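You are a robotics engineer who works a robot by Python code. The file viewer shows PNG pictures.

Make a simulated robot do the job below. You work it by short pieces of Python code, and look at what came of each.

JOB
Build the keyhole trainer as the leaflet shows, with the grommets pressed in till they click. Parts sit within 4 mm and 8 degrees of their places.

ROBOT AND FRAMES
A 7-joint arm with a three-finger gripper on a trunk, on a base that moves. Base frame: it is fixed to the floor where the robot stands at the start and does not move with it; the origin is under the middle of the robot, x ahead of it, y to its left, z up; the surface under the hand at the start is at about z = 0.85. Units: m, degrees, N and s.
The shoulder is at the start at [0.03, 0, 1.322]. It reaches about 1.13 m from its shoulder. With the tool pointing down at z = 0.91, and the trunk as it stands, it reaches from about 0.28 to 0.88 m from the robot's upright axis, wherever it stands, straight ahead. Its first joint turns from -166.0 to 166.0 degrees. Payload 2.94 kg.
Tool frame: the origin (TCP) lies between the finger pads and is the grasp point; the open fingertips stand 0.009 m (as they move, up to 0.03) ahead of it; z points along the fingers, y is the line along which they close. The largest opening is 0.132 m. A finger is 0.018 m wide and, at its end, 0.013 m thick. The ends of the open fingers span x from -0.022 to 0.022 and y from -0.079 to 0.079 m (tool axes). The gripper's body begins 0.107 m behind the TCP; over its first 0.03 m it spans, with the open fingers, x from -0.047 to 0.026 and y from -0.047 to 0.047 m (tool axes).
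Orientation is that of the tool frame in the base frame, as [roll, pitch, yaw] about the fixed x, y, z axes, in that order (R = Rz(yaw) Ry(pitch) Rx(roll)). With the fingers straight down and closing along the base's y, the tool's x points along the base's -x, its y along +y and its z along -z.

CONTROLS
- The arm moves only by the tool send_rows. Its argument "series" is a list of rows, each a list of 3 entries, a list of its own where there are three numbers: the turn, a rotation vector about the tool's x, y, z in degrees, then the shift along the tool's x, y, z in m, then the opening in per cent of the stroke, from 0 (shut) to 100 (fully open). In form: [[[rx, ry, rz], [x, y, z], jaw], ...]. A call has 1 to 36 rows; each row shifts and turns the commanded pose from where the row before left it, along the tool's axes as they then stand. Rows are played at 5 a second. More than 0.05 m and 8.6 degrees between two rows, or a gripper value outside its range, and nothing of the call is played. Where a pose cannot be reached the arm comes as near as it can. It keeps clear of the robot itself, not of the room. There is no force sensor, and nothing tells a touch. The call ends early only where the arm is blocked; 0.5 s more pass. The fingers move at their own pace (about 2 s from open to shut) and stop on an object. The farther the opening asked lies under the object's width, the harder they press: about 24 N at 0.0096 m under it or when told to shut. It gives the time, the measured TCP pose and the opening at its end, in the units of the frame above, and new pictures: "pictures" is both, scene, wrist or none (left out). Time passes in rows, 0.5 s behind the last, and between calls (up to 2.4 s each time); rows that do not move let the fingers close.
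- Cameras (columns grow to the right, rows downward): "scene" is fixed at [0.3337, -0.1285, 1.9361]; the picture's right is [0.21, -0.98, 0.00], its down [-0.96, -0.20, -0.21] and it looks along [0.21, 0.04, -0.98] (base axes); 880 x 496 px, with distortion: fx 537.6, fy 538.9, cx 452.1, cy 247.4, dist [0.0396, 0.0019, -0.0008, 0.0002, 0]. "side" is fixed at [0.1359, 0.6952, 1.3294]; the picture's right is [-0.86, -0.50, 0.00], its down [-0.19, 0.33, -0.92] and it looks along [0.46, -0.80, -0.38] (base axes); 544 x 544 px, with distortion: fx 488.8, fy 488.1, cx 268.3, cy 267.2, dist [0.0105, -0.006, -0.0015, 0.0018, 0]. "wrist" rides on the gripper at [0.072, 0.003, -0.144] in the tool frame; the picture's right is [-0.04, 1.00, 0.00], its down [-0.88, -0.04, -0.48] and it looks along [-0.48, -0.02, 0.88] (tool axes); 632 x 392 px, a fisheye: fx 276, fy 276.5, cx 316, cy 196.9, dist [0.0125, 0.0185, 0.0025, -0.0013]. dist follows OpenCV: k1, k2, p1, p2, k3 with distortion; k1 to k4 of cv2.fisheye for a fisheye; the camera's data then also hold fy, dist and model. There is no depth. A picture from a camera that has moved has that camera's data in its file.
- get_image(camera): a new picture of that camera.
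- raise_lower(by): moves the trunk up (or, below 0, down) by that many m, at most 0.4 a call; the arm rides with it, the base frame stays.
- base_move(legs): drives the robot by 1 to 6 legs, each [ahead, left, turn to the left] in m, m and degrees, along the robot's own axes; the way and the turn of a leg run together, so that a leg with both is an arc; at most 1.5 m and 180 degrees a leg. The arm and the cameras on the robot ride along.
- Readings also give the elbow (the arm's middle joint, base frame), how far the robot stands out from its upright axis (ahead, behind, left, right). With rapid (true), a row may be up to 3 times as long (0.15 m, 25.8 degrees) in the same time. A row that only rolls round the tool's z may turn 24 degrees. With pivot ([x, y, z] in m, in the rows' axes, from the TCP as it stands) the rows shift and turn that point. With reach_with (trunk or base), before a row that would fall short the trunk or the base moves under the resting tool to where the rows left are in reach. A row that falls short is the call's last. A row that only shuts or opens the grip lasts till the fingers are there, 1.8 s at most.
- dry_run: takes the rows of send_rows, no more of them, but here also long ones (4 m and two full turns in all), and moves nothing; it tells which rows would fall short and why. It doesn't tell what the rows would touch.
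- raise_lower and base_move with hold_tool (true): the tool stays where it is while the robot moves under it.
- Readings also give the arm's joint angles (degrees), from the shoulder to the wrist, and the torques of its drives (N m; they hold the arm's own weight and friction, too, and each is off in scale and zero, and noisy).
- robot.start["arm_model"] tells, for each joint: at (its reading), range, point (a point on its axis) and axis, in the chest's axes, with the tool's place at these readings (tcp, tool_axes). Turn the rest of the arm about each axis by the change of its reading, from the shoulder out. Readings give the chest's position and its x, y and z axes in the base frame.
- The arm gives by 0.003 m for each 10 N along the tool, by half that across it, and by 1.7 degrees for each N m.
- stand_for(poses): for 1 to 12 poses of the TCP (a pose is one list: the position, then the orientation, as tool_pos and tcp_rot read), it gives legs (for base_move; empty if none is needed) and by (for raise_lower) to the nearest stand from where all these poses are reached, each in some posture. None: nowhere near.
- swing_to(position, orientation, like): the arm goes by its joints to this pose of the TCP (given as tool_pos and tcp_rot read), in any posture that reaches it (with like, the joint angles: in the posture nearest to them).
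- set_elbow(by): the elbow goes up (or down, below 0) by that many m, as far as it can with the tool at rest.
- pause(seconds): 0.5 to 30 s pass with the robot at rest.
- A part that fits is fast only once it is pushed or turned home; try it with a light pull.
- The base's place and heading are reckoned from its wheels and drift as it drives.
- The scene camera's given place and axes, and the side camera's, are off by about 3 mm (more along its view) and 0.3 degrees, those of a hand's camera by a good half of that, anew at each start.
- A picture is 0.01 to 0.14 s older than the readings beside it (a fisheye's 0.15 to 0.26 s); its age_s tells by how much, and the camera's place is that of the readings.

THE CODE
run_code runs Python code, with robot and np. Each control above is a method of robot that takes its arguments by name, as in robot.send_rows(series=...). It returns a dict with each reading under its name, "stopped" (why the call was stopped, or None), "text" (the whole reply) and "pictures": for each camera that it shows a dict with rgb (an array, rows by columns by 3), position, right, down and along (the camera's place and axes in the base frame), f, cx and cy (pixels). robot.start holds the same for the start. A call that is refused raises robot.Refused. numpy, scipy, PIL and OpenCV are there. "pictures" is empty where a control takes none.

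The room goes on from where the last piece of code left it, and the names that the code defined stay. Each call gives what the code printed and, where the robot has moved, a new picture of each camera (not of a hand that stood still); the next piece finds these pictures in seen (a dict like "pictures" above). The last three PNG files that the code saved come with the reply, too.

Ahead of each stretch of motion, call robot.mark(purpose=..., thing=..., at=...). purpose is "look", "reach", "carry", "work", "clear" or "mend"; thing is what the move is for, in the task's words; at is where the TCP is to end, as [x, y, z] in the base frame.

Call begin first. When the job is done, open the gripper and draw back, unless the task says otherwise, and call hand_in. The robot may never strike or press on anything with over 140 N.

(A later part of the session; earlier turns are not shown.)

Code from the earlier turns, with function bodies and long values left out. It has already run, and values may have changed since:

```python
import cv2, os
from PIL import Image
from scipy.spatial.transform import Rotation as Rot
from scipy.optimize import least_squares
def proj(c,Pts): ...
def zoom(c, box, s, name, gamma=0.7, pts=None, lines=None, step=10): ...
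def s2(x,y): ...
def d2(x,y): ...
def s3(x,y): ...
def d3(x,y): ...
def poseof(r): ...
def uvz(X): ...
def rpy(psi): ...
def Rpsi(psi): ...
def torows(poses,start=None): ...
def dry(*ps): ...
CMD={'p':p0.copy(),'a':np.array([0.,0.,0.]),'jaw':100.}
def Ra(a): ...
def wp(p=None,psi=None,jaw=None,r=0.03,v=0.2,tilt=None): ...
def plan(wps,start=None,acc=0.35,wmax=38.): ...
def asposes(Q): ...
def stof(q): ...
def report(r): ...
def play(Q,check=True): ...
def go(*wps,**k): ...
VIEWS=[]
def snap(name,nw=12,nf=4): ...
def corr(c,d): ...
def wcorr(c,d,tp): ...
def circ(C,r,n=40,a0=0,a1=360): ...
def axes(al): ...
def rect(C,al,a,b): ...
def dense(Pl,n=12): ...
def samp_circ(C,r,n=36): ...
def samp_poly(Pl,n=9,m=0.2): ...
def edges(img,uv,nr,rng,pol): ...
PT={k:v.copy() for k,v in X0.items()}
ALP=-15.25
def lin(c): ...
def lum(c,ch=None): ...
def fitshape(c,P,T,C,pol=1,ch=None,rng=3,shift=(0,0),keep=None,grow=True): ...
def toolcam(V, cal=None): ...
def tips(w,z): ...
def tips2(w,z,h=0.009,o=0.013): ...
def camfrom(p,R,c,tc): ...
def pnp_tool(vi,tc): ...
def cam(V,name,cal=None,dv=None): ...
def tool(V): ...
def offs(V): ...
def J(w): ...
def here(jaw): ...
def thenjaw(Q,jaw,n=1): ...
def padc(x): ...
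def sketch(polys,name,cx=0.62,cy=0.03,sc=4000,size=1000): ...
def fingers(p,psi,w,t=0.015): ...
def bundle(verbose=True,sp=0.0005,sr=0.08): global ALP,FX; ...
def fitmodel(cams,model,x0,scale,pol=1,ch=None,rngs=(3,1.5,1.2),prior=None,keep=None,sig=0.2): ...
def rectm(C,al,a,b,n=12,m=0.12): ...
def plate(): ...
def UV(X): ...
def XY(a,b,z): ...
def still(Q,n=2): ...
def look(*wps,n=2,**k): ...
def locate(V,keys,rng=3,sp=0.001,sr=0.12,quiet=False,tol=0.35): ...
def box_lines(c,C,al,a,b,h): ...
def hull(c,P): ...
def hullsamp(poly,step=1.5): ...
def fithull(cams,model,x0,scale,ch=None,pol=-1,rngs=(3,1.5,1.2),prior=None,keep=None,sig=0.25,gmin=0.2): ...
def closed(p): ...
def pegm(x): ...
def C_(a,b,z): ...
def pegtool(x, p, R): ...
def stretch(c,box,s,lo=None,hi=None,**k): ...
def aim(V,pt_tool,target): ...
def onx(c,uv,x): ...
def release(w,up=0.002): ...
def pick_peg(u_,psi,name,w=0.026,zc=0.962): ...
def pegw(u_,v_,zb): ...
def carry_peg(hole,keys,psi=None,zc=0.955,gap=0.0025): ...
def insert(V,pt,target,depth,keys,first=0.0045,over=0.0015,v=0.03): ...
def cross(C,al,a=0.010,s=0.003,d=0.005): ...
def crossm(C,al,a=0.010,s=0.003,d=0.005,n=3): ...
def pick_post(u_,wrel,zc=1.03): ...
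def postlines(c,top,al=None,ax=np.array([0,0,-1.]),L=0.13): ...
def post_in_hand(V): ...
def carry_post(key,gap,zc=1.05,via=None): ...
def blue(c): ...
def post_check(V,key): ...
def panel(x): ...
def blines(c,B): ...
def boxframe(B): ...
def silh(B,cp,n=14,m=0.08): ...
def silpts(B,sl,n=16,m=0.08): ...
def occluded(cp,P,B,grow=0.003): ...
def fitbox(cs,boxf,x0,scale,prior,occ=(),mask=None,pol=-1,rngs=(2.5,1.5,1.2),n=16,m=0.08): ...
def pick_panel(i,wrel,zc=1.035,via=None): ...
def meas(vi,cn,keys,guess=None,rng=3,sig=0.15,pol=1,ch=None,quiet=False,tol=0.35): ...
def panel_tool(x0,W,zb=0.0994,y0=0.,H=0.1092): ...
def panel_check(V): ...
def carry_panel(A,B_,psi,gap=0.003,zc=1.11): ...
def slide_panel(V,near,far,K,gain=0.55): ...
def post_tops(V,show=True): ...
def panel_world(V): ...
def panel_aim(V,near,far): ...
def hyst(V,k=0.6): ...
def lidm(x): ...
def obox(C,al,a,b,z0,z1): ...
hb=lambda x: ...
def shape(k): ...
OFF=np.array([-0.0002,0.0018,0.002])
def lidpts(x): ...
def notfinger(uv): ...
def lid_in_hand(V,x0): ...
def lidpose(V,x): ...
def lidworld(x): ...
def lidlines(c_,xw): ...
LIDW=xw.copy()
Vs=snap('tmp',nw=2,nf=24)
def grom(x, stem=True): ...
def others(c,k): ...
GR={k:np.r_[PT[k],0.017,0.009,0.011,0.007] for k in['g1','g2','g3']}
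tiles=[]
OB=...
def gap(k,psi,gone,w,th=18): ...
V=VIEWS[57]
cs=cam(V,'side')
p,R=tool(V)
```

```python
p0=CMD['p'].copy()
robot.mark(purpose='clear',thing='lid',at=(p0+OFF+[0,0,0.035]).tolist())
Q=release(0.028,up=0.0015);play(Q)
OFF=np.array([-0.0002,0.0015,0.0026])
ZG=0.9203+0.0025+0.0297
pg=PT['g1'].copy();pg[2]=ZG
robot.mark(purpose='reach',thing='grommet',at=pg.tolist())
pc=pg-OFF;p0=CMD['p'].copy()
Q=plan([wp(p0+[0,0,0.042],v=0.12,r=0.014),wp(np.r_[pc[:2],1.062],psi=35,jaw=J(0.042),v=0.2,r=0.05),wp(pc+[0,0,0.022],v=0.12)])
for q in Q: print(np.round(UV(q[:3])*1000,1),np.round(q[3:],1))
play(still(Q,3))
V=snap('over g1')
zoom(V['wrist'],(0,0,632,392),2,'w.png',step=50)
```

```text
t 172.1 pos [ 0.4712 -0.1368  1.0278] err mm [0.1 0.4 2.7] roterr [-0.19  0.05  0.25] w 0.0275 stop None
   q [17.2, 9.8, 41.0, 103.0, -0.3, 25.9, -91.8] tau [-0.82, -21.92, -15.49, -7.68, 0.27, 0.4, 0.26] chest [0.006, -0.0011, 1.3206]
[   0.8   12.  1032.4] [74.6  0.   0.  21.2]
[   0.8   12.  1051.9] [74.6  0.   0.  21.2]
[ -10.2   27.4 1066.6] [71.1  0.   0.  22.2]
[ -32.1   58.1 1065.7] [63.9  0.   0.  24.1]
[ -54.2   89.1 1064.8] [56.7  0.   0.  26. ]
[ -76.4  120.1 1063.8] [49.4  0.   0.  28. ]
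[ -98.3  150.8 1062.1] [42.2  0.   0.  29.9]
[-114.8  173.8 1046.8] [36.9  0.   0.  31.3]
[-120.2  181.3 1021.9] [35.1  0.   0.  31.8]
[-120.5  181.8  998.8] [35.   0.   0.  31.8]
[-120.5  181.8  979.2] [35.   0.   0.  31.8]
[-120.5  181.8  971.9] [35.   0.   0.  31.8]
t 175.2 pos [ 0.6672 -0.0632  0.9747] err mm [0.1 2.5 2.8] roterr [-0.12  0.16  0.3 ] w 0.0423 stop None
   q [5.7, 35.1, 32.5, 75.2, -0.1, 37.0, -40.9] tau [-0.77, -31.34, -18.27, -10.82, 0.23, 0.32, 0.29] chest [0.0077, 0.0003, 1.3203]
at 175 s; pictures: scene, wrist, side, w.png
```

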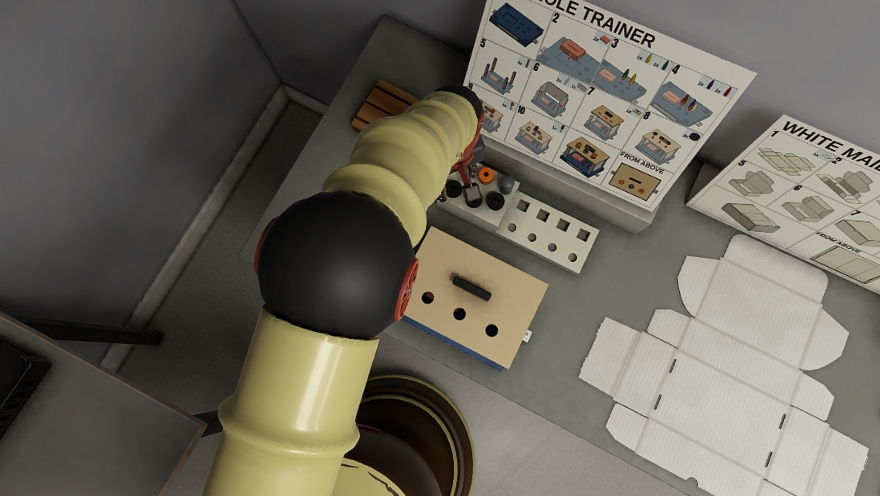

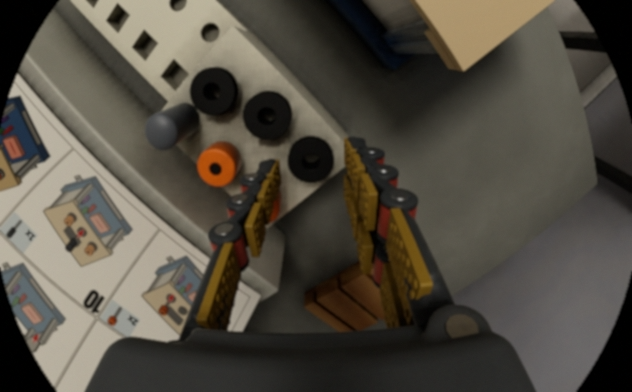

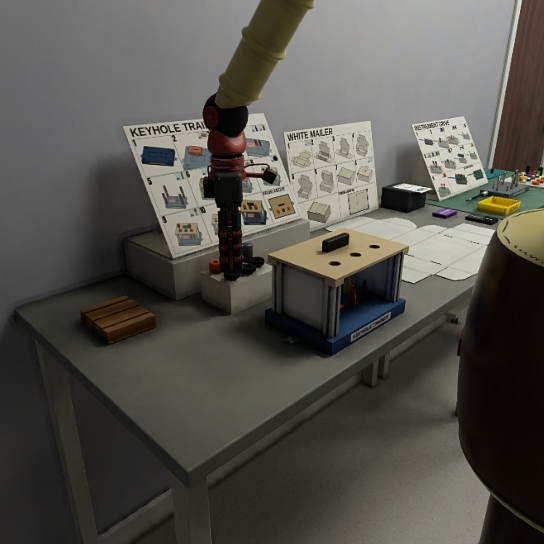

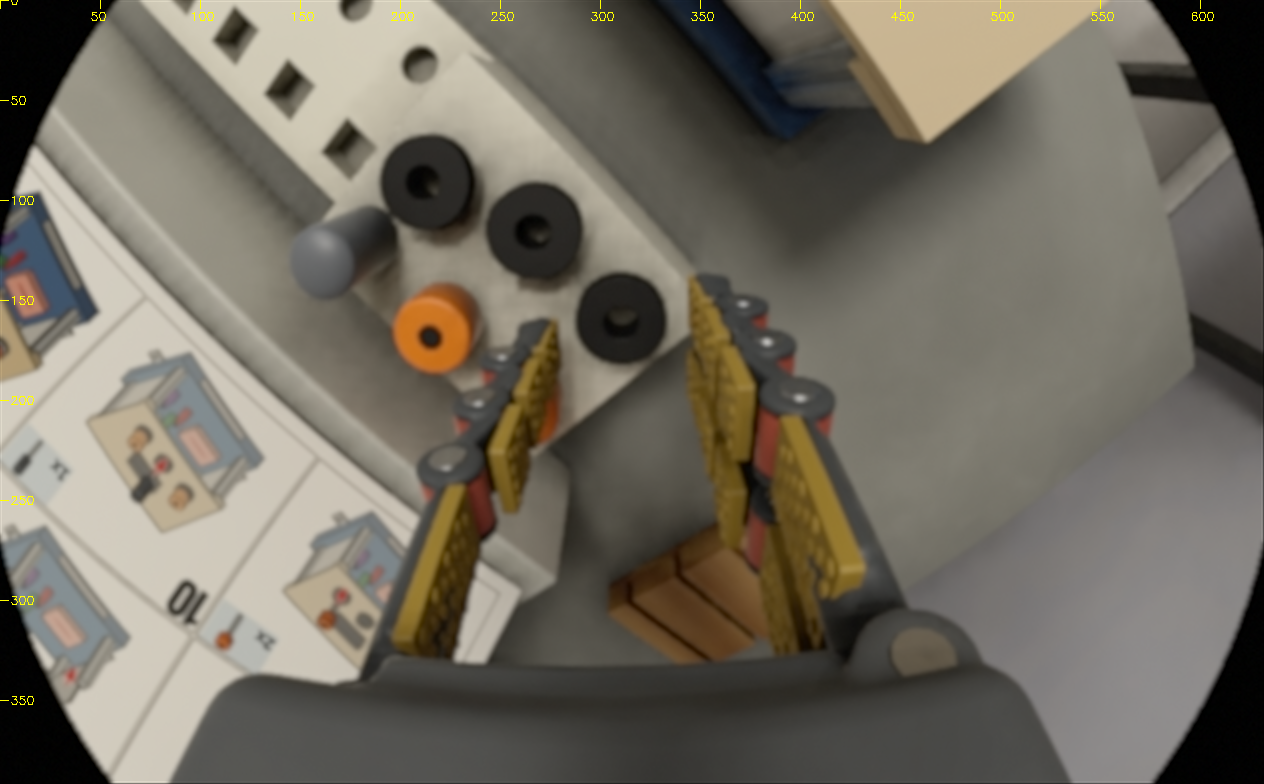

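```python
p,R=locate(V,['t2','q0','r0','r1','r2'],rng=4)
cw=cam(V,'wrist')
for k in GR:
    x,inf=fithull([cw],lambda x:grom(np.r_[x,GR[k][3:]],False),GR[k][:3],[.001]*3,pol=1,prior=np.array([1,1,0.0005]))
    print(k,np.round(UV(x)*1000,2),'in tool',np.round(R.inv().apply(x-p)*1000,2),round(inf['rms'],2),inf['n'])
# lid in the scene and side pictures
def fitlid(cams,x0,keep=None,prior=None):
    x,inf=fitmodel(cams,lambda x,j:lidworld(x),x0,[.001]*3+[1]*3,pol=-1,ch=[1,0,-0.5],rngs=(3,1.5,1.2),keep=keep,prior=prior)
    print('lid',np.round(UV(x[:3])*1000,2),np.round(x[3:],2),round(inf['rms'],2),inf['n'],'sd',np.round(inf['sd'][:3]*1000,2),np.round(inf['sd'][3:],2));return x,inf
x,inf=fitlid([cam(V,'scene'),cam(V,'side')],LIDW)
print(np.round(UV(LIDW[:3])*1000,2),LIDW[3:])
zoom(cw,(0,170,290,392),4,'w.png',step=50,gamma=0.9)
```

```text
61 wrist t2 [214.89 168.48] d [-0.41  0.35] grow 0.39 rms 0.10 n 1.00 
61 wrist q0 [209.55  32.02] d [-0.39  0.06] grow 0.32 rms 0.08 n 1.00 
61 wrist r0 [174.02  74.54] d [-0.39  0.22] grow 0.48 rms 0.09 n 1.00 
61 wrist r1 [144.15  44.69] d [-0.43  0.19] grow 0.43 rms 0.05 n 1.00 
61 wrist r2 [117.17  17.51] d [-0.41  0.27] grow 0.38 rms 0.09 n 1.00 
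vis-read [-0.15  0.14 -0.4 ] [-0.01 -0.   -0.04] vis-cmd [-0.06  2.64  2.4 ] [-0.12  0.16  0.26] res [ 0.01 -0.01 -0.02  0.07  0.01 -0.01  0.02  0.02 -0.02 -0.06]
g1 [-121.5   180.88  931.96] in tool [ 1.13 -0.85 42.35] 0.13 96
g2 [-77.01 181.04 931.36] in tool [ 35.49 -29.1   43.07] 0.13 79
g3 [-37.44 196.15 931.33] in tool [ 56.6  -65.82  43.18] 0.15 67
lid [  1.     0.33 995.42] [   0.11   -0.08 -105.4 ] 0.28 309 sd [0.04 0.05 0.06] [0.05 0.04 0.04]
[  0.6    0.61 995.51] [   0.1649   -0.0248 -105.3219]
at 175 s; pictures: w.png
```

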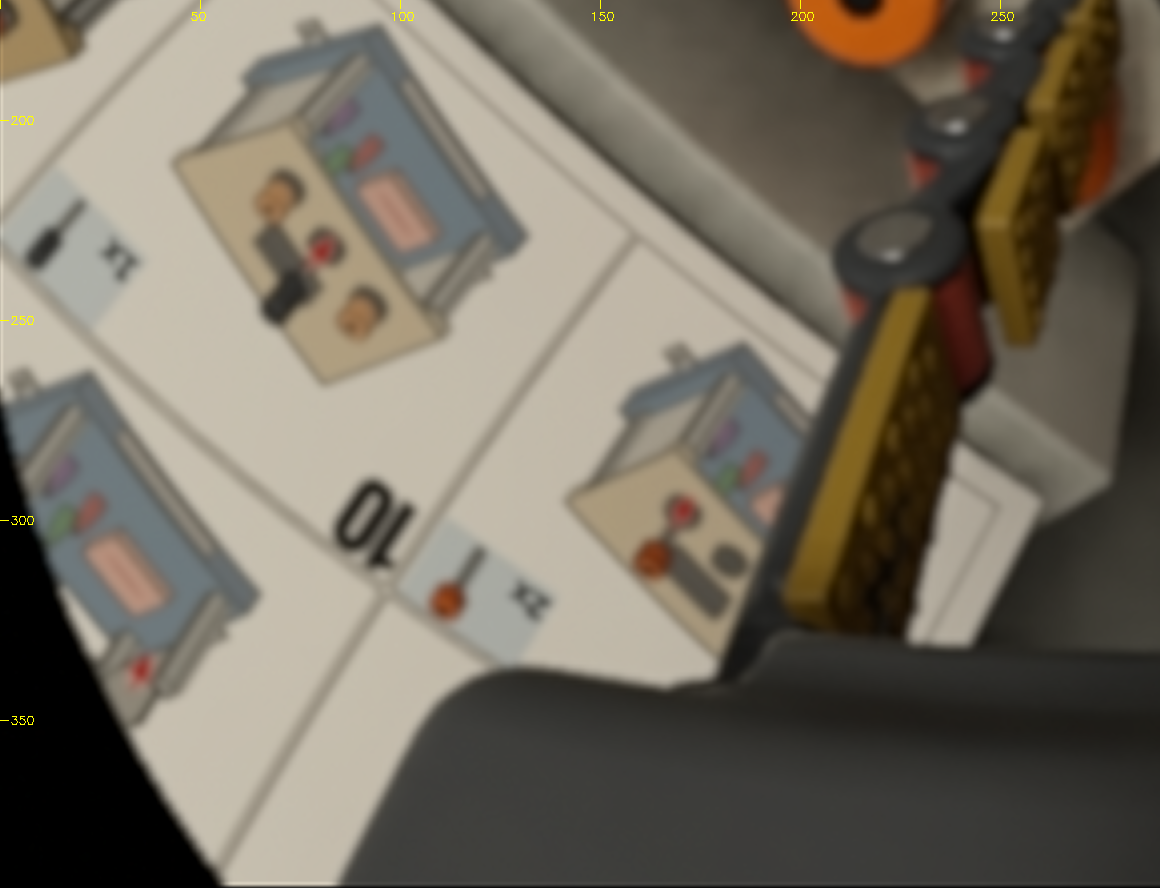

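```python
e=pg-p;print(e*1000)
p0=CMD['p'].copy();exy=np.r_[e[:2]*0.7,0]
robot.mark(purpose='reach',thing='grommet',at=pg.tolist())
Q=plan([wp(p0+exy+[0,0,-0.006],v=0.05,r=0.003),wp(p0+exy+[0,0,e[2]],v=0.05)])
play(still(thenjaw(Q,0,1),2))
V=snap('grip g1')
p,R=locate(V,['t2','q0','r0','r1'],rng=4,quiet=True);print(np.round(UV(p)*1000,2))
zoom(V['wrist'],(200,80,430,300),5,'w.png',step=20,gamma=0.6)
zoom(V['side'],(195,235,285,315),12,'d.png',gamma=0.5)
```

```text
[ -0.1438  -1.1409 -21.8038]
t 177.5 pos [ 0.6663 -0.0643  0.9519] err mm [-0.7  2.2  1.8] roterr [-0.11 -0.2   0.3 ] w 0.0327 stop None
   q [5.9, 36.9, 33.2, 74.5, 0.1, 35.0, -41.2] tau [-1.5, -32.95, -18.99, -10.52, 0.28, 0.45, 0.3] chest [0.0079, 0.0003, 1.3203]
vis-read [ 0.24 -0.22  0.1 ] [ 0.07  0.02 -0.01] vis-cmd [-0.47  1.98  1.9 ] [-0.04 -0.18  0.29] res [-0.06 -0.02 -0.05 -0.06  0.29  0.23 -0.08 -0.11]
[-121.49  180.92  952.  ]
at 178 s; pictures: scene, wrist, side, w.png, d.png
```

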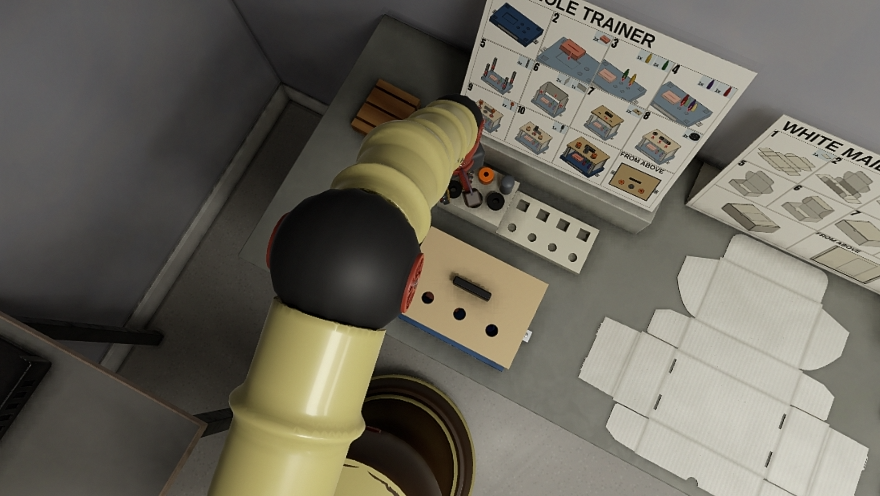

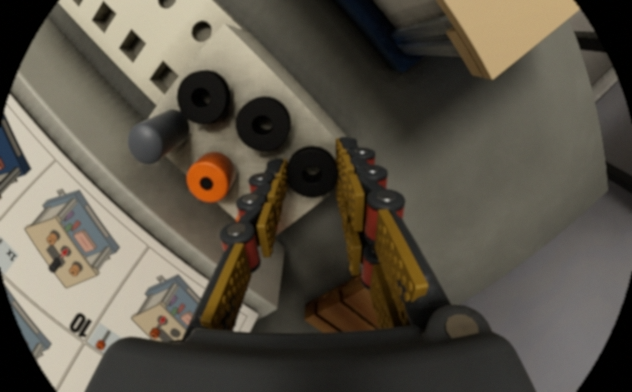

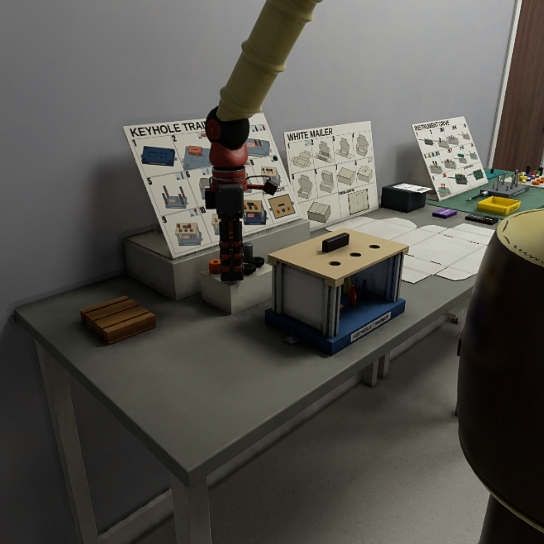

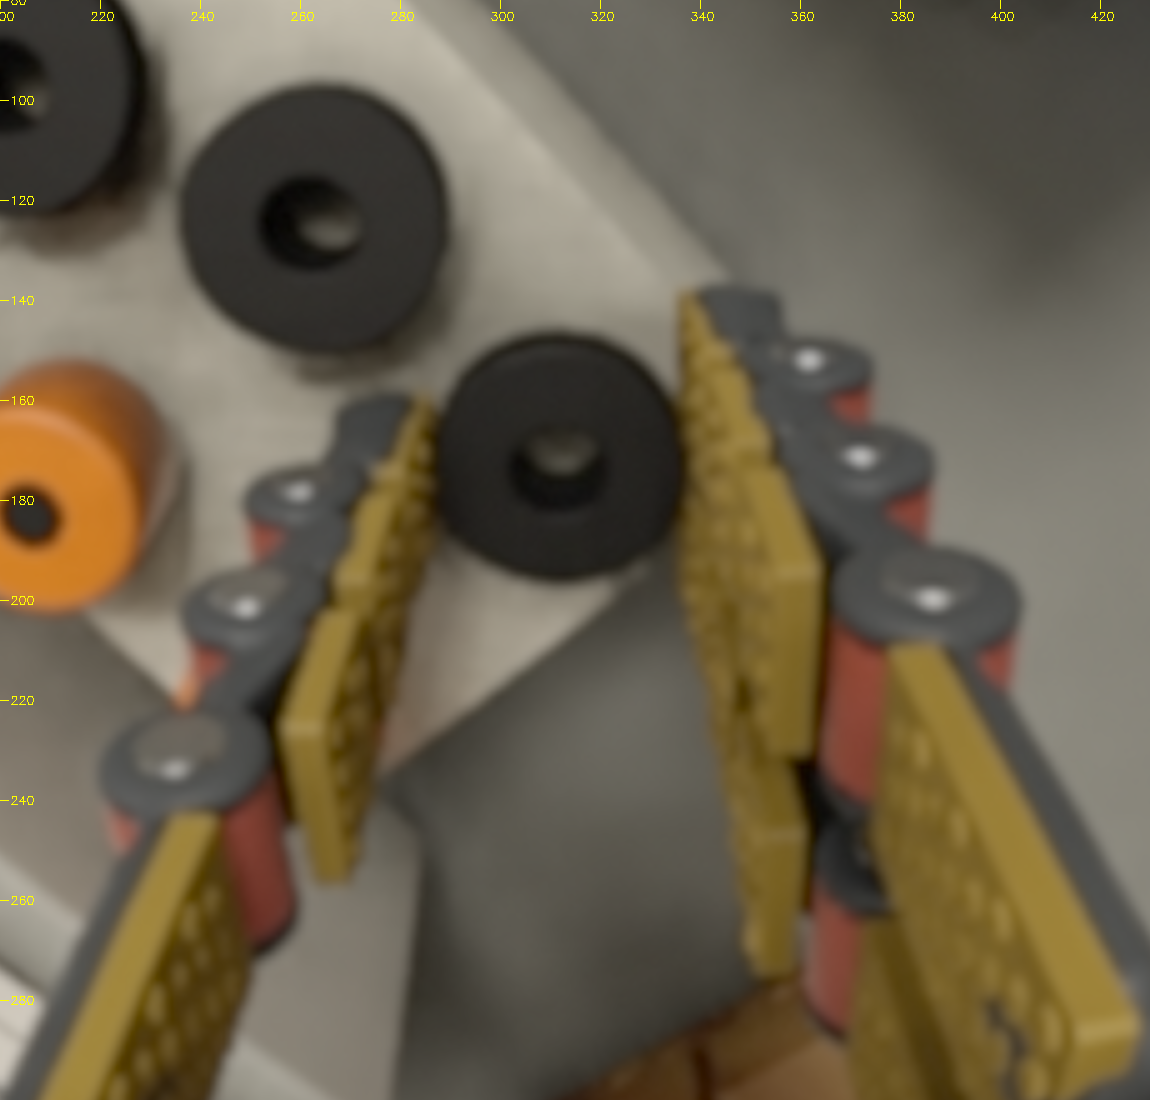

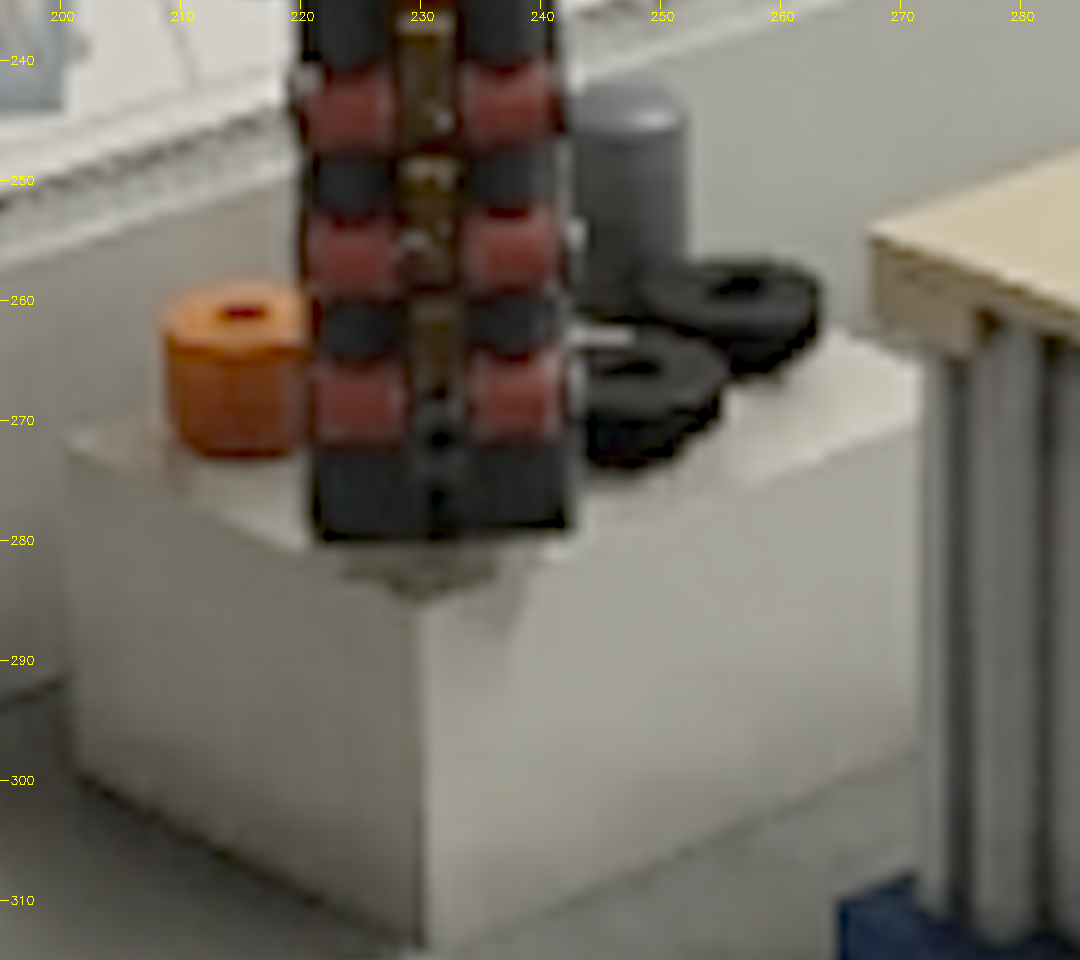

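```python
FL_=np.float32([(290,157),(262,157),(246,178),(232,200),(217,235),(183,335),(237,335),(262,260),(276,257),(290,190)])
FR_=np.float32([(334,135),(358,135),(378,152),(390,175),(407,200),(445,305),(492,320),(492,345),(368,335),(358,280),(347,277),(334,200)])
def nofing(uv,m=2):
    uv=np.atleast_2d(uv)
    return np.array([cv2.pointPolygonTest(FL_,(float(a),float(b)),True)<-m and cv2.pointPolygonTest(FR_,(float(a),float(b)),True)<-m for a,b in uv])&(uv[:,1]>4)&(uv[:,1]<326)&(np.hypot(uv[:,0]-316,uv[:,1]-197)<310)
def tcam(V):
    tc=toolcam(V);tc.update(f32=V['wrist']['f32'],rgb=V['wrist']['rgb'],lin=lin(V['wrist']));return tc
FLIP=np.diag([1,-1,-1.])
def gtool(x,z,Rf=0.017):
    return grom(np.r_[0,0,0,Rf,0.010,0.0105,0.006],False)@FLIP+[x[0],x[1],z]
def grom_in_hand(V,z,x0=(0,0)):
    tc=tcam(V)
    x,inf=fithull([tc],lambda x:gtool(x,z,x[2]),np.r_[x0[:2],0.017],[.001]*3,pol=1,keep=lambda uv,j:nofing(uv,1.5),gmin=0.3)
    xb,ib=fitmodel([tc],lambda x,j:(lambda P,T:(P,T,np.cross(T,[0,0,1.])))(*samp_circ([x[0],x[1],z],x[2],36)),np.r_[x[:2],0.0065],[.001]*3,pol=1,rngs=(1.5,1.2),keep=lambda uv,j:uv[:,1]>uv[:,1].mean()-3)
    print('grommet in hand',np.round(x*1000,2),round(inf['rms'],2),inf['n'],'bore',np.round(xb*1000,2),round(ib['rms'],2),ib['n'])
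    return np.r_[x[:2],z],x[2]
zt=p[2]-0.9303;GH,Rf=grom_in_hand(V,zt);print(zt, 'expected',R.inv().apply(PT['g1']-p)*1000)
LIDW=np.r_[(LIDW[:3]+x[:3])/2,0,0,-105.36]
def hole(i,xw=None):
    xw=LIDW if xw is None else xw
    return xw[:3]+Rot.from_euler('xyz',xw[3:6],degrees=True).apply([0.062*i,-0.0359,0])
print([np.round(UV(hole(i))*1000,2) for i in(-1,0,1)])
HELD=dict(name='grommet',top=GH)
psi=-47
pT=hole(-1)+[0,0,0.004+0.016]-Rpsi(psi).apply(GH);pc=pT-OFF;p0=CMD['p'].copy()
robot.mark(purpose='carry',thing='grommet',at=(pT-[0,0,0.010]).tolist())
Q=plan([wp(p0+[0,0,0.032],v=0.1,r=0.005),wp(np.r_[p0[:2],1.068],psi=25,v=0.2,r=0.04),wp(np.r_[pc[:2],1.068],psi=psi,v=0.2,r=0.028),wp(pc,v=0.08)])
for q in Q: print(np.round(UV(q[:3])*1000,1),np.round(q[3:],1))
play(still(Q,3))
V=snap('hov g1')
zoom(V['wrist'],(0,0,632,392),2,'w.png',step=50)
zoom(V['side'],(290,215,380,290),12,'d.png',gamma=0.6)
```

```text
grommet in hand [ 0.04  0.2  17.16] 0.1 53 bore [1.09 0.22 6.81] 0.19 22
0.021696864788923964 expected [-0.4429  0.0935 21.5867]
[array([-61.1 , -35.6 , 995.47]), array([  0.9 , -35.43, 995.47]), array([ 62.9 , -35.26, 995.47])]
[-119.7  181.9  957.6] [35.  0.  0.  0.]
[-119.7  181.9  975.8] [35.  0.  0.  0.]
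[-119.7  181.9 1000.9] [32.8  0.   0.   0. ]
[-119.5  181.3 1037.5] [28.3  0.   0.   0. ]
[-115.8  167.9 1061.7] [21.1  0.   0.   0. ]
[-110.3  147.9 1067.8] [13.7  0.   0.   0. ]
[-104.1  125.8 1068. ] [6.4 0.  0.  0. ]
[ -98.   103.7 1068. ] [-1.  0.  0.  0.]
[ -91.9   81.6 1068. ] [-8.3  0.   0.   0. ]
[ -85.7   59.4 1068. ] [-15.6   0.    0.    0. ]
[ -79.6   37.3 1068. ] [-23.   0.   0.   0.]
[ -73.5   15.2 1068. ] [-30.3   0.    0.    0. ]
[ -67.3   -6.9 1068. ] [-37.7   0.    0.    0. ]
[ -61.3  -28.6 1060.7] [-44.8   0.    0.    0. ]
[ -59.5  -35.  1042.1] [-47.   0.   0.   0.]
[ -59.5  -35.1 1034.6] [-47.   0.   0.   0.]
t 181.6 pos [ 0.4418 -0.0648  1.0381] err mm [-0.   1.6  3.5] roterr [-0.35  0.22  0.2 ] w 0.0327 stop None
   q [8.9, 3.9, 42.7, 109.2, -0.6, 24.1, 38.5] tau [-1.23, -18.86, -14.73, -7.7, 0.16, 0.38, 0.33] chest [0.0053, 0.0001, 1.3214]
at 182 s; pictures: scene, wrist, side, w.png, d.png
```

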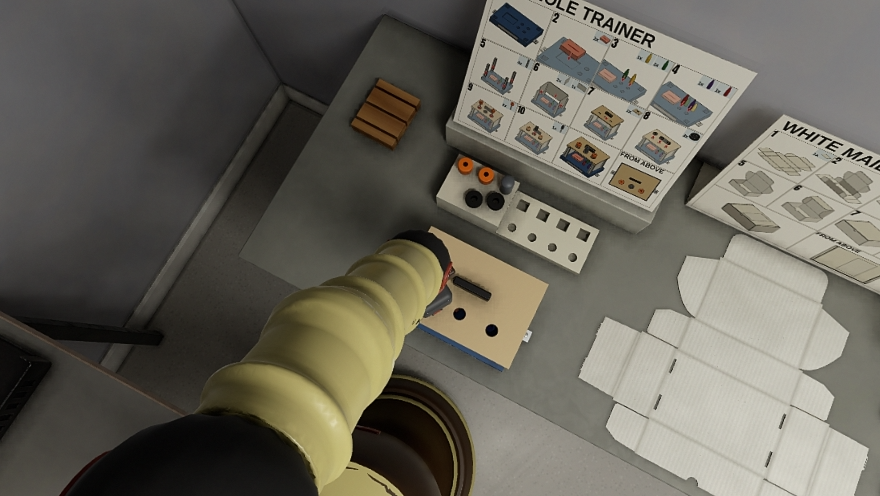

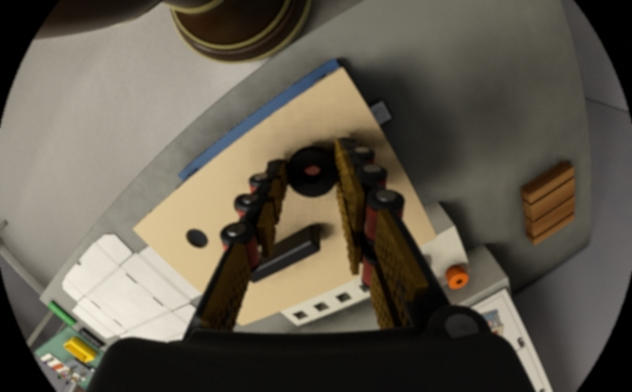

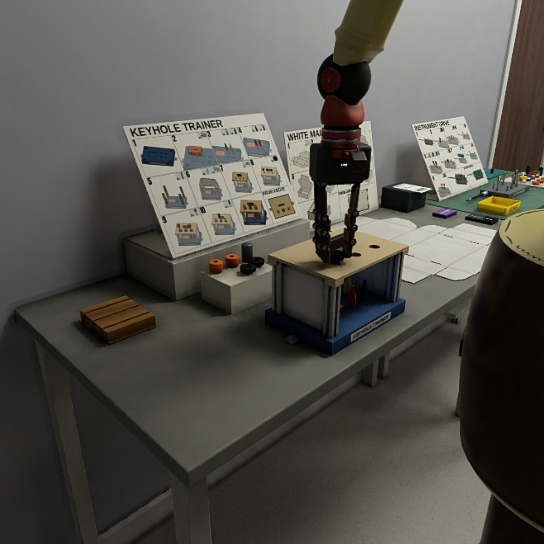

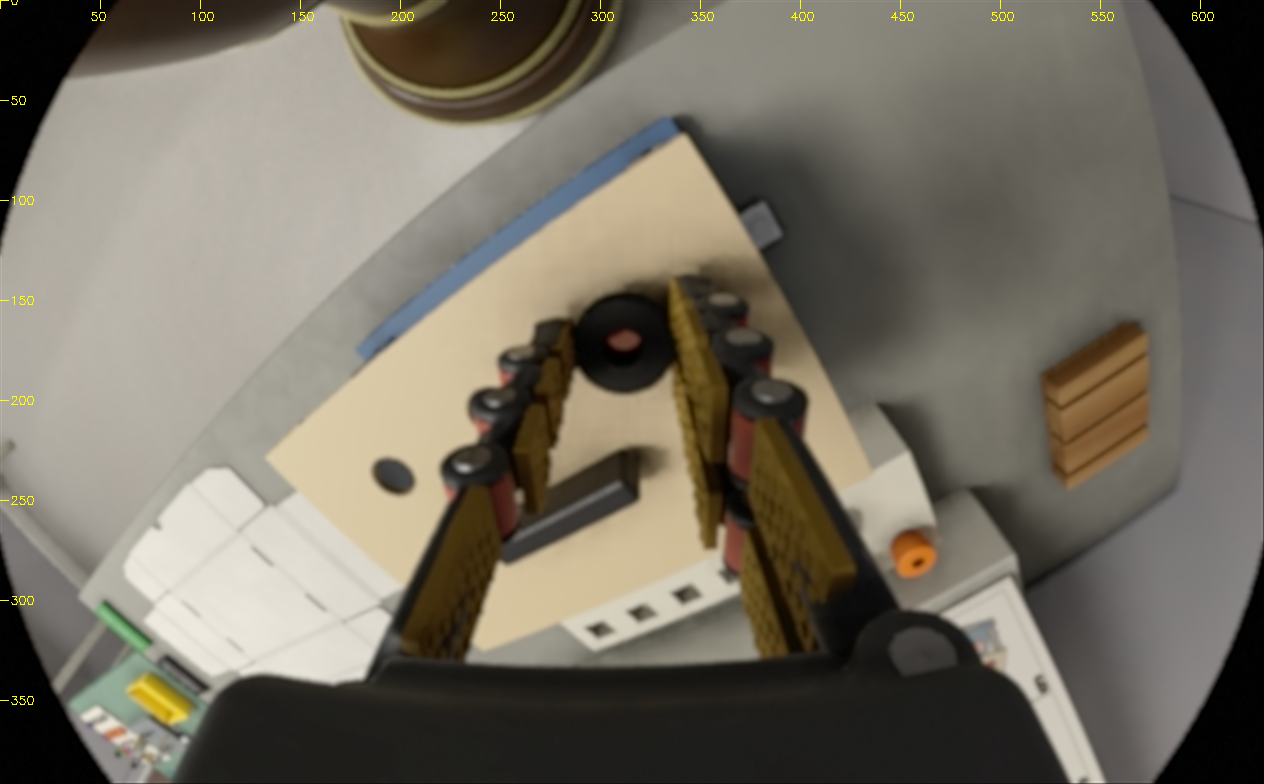

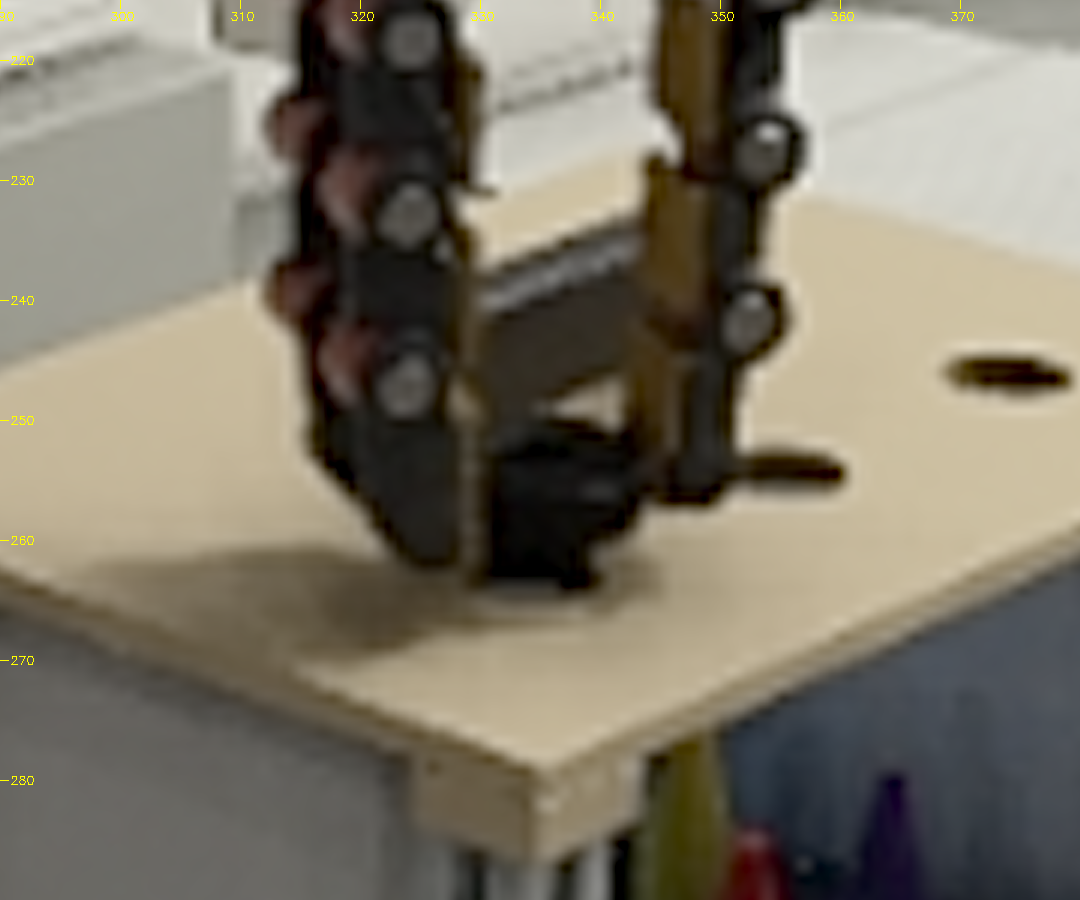

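```python
def lid_locate(V,filled=(),ch=[1,0,-0.5],xw=None,extra=None,sp=0.0015,sr=0.15,show=None):
    # tool pose from the lid (taken as resting at xw)
    xw=LIDW if xw is None else xw
    P,T,N=lidworld(xw);use=np.ones(len(P),bool)
    for i in filled: use[96+24*(i+1):96+24*(i+2)]=False
    P,T,N=P[use],T[use],N[use];lin(V['wrist'])
    x=V.get('dv',np.zeros(6)).copy()
    for rg in(3.5,1.5,1.2):
        c=cam(V,'wrist',dv=x);uv=proj(c,P);tn=proj(c,P+T*1e-4)-uv;tn/=np.linalg.norm(tn,axis=1)[:,None]
        nr=np.c_[tn[:,1],-tn[:,0]];nr*=np.sign(((proj(c,P+N*1e-4)-uv)*nr).sum(1))[:,None]
        s,g,ok=edges(lum(c,ch),uv,nr,rg,-1);vis=nofing(uv,3)&(np.hypot(uv[:,0]-311,uv[:,1]-171)>30)
        if extra is not None: vis&=extra(uv)
        ok&=vis;ok&=g>0.25*np.median(g[ok]);e=uv+nr*s[:,None]
        f=lambda y:np.r_[((proj(cam(V,'wrist',dv=y[:6]),P)-e)*nr).sum(1)[ok]/0.4+y[6]/0.4,y[:3]/sp,y[3:6]/np.radians(sr),y[6]/0.15]
        sol=least_squares(f,np.r_[x,0],x_scale=[0.001]*6+[1],loss='soft_l1');x=sol.x[:6]
    V['dv']=x;o,orot=offs(V);sd=np.sqrt(np.diag(np.linalg.inv(sol.jac.T@sol.jac)))
    print('lidloc vis-read',np.round(x[:3]*1000,2),np.round(np.degrees(x[3:]),2),'vis-cmd',np.round(o*1000,2),np.round(orot,2),'rms %.2f'%(np.sqrt(np.mean(sol.fun[:ok.sum()]**2))*0.4),ok.sum(),'grow %.2f'%sol.x[6],'sd',np.round(sd[:3]*1000,2))
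    if show: zoom(c,(100,30,520,340),3,show,step=50,pts=e[ok],lines=lidlines(cam(V,'wrist'),xw))
    return tool(V)
GH2,Rf=grom_in_hand(V,GH[2],GH)
for ch in ([1,0,-1],[1,0,-0.5]):
    V.pop('dv',None)
    p,R=lid_locate(V,filled=(-1,),ch=ch,show='w.png')
    print('hole in tool',np.round(R.inv().apply(hole(-1)-p)*1000,2),'aim',np.round(aim(V,GH2+[0,0,0.016],hole(-1))*1000,2))
```

```text
grommet in hand [ 0.2   0.25 17.19] 0.13 45 bore [ 0.48 -0.1   7.17] 0.21 21
lidloc vis-read [-0.02  0.91  0.07] [0.05 0.11 0.08] vis-cmd [-0.05  2.54  3.6 ] [-0.3   0.33  0.28] rms 0.14 96 grow 0.07 sd [0.12 0.13 0.27]
hole in tool [-0.62 -0.29 42.7 ] aim [ 0.14 -1.   -5.  ]
lidloc vis-read [-0.01  0.89  0.02] [0.02 0.08 0.07] vis-cmd [-0.05  2.52  3.55] [-0.33  0.3   0.27] rms 0.12 76 grow 0.02 sd [0.13 0.15 0.33]
hole in tool [-0.57 -0.29 42.65] aim [ 0.11 -0.96 -4.95]
at 182 s; pictures: w.png
```

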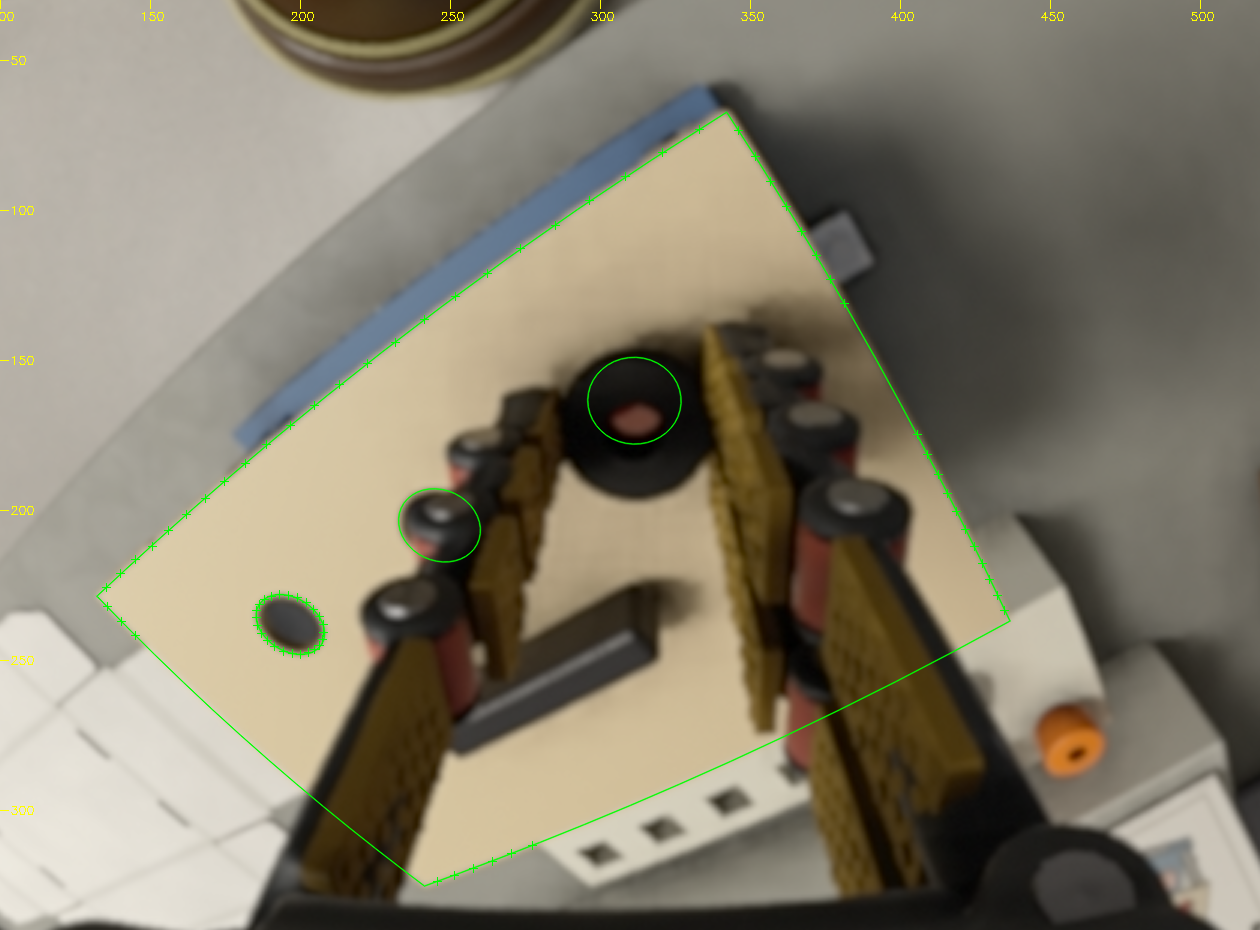

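```python
GH=(GH+GH2)/2
e=aim(V,GH+[0,0,0.016],hole(-1));p0=CMD['p'].copy();exy=np.r_[e[:2]*0.55,0]
robot.mark(purpose='carry',thing='grommet',at=(p+e+[0,0,-0.006]).tolist())
look(wp(p0+exy+[0,0,e[2]+0.002],v=0.02,r=0.001),wp(p0+exy+[0,0,e[2]-0.0025],v=0.02),n=2)
V=snap('g1 start')
def gcheck(V,i,filled):
    g,Rf=grom_in_hand(V,GH[2],GH)
    p,R=lid_locate(V,filled=filled,ch=[1,0,-1])
    print('hole in tool',np.round(R.inv().apply(hole(i)-p)*1000,2),'aim',np.round(aim(V,GH+[0,0,0.016],hole(i))*1000,2))
    return p,R
p,R=gcheck(V,-1,(-1,))
zoom(V['side'],(290,215,380,290),12,'d.png',gamma=0.6)
```

```text
t 182.6 pos [ 0.4426 -0.0649  1.03  ] err mm [0.7 2.  2.9] roterr [-0.35  0.22  0.2 ] w 0.0327 stop None
   q [8.9, 4.7, 43.2, 108.8, -0.6, 23.2, 38.4] tau [-0.92, -19.66, -14.11, -7.33, 0.26, 0.35, 0.26] chest [0.0052, 0.0001, 1.3214]
grommet in hand [ 0.18  0.24 17.16] 0.14 48 bore [ 0.18 -0.14  6.87] 0.31 20
lidloc vis-read [-0.11  0.46  0.12] [0.08 0.16 0.09] vis-cmd [0.61 2.48 3.01] [-0.27  0.39  0.29] rms 0.15 95 grow 0.05 sd [0.11 0.12 0.28]
hole in tool [ 0.23 -0.48 34.66] aim [-0.57 -0.39  3.04]
at 183 s; pictures: scene, wrist, side, d.png
```

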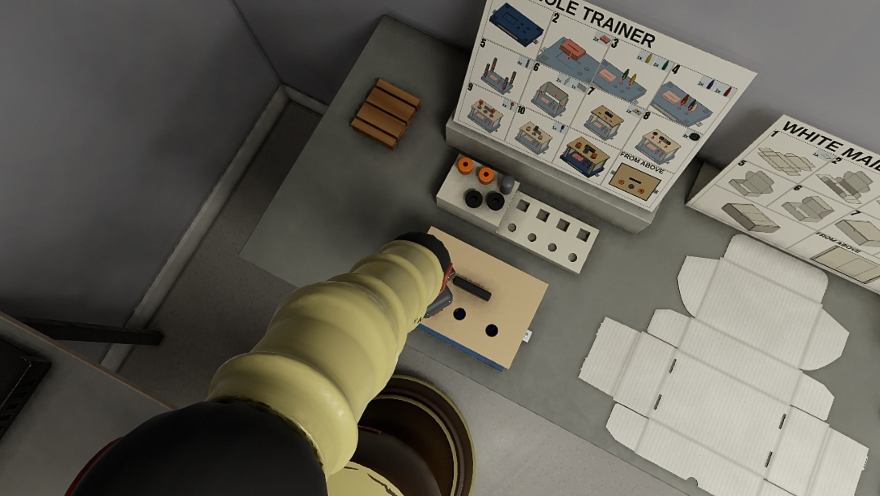

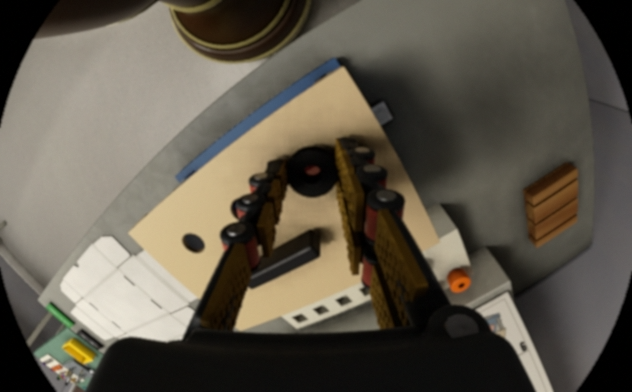

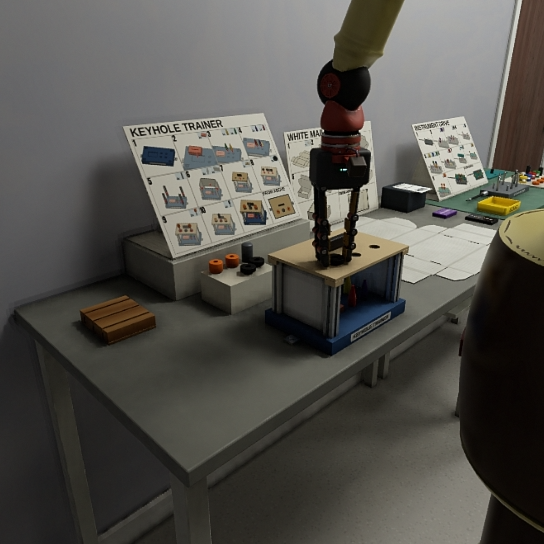

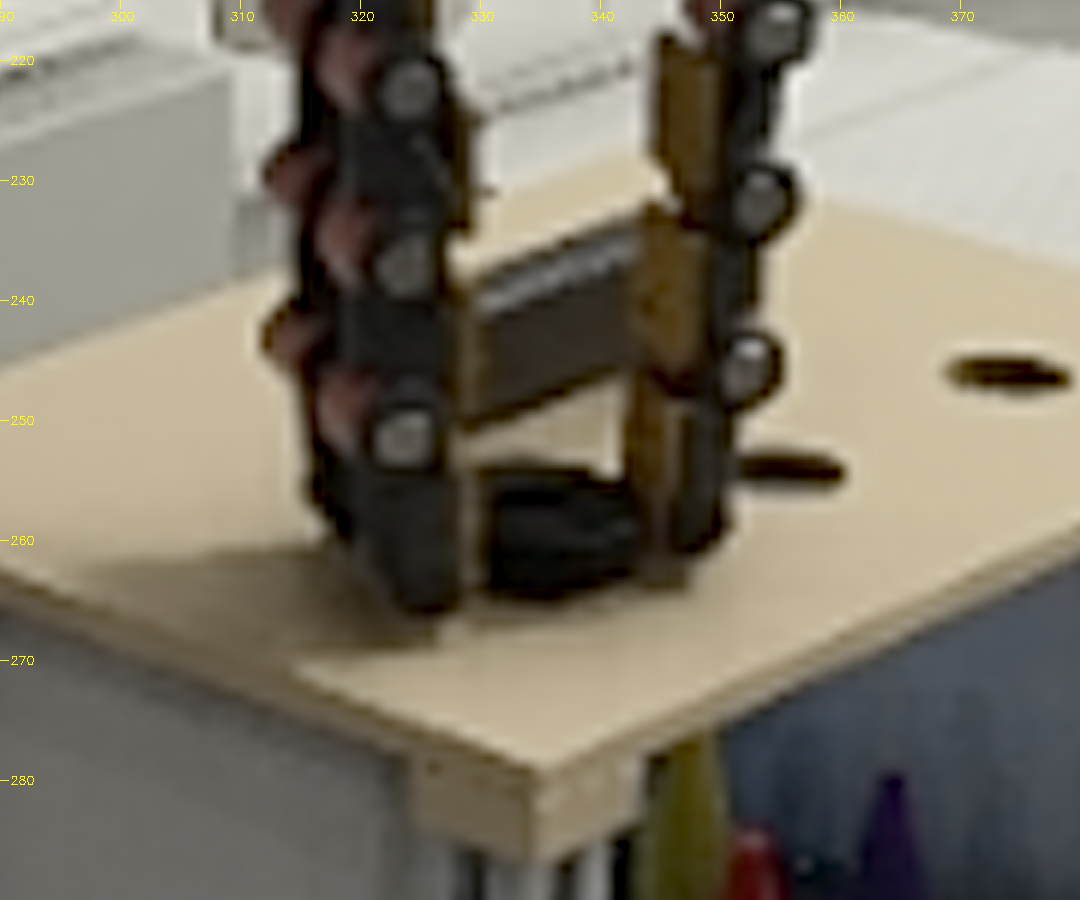

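```python
e=aim(V,GH+[0,0,0.016],hole(-1));p0=CMD['p'].copy();exy=np.r_[e[:2]*0.7,0]
robot.mark(purpose='work',thing='grommet',at=(p+e+[0,0,-0.006]).tolist())
look(wp(p0+exy+[0,0,-0.002],v=0.02,r=0.001),wp(p0+exy+[0,0,-0.009],v=0.015),n=2)
V=snap('g1 press')
p,R=gcheck(V,-1,(-1,))
zoom(V['side'],(290,215,380,290),12,'d.png',gamma=0.6)
```

```text
t 183.7 pos [ 0.4409 -0.0657  1.0279] err mm [-0.6  1.5  9.8] roterr [-0.21 -0.06  0.2 ] w 0.0327 stop None
   q [9.0, 5.7, 43.4, 108.4, -0.2, 22.4, 37.9] tau [-0.83, -11.98, -9.12, -5.85, 0.29, -0.18, 0.3] chest [0.0029, 0.0004, 1.3246]
grommet in hand [ 0.2   0.23 17.13] 0.14 53 bore [0.04 0.02 6.74] 0.48 20
lidloc vis-read [ 1.07  1.13 -0.3 ] [0.11 0.22 0.21] vis-cmd [0.49 2.62 9.48] [-0.1   0.16  0.41] rms 0.15 94 grow 0.02 sd [0.1  0.13 0.3 ]
hole in tool [-0.01 -0.19 32.13] aim [-0.2  -0.37  5.57]
at 184 s; pictures: scene, wrist, side, d.png
```

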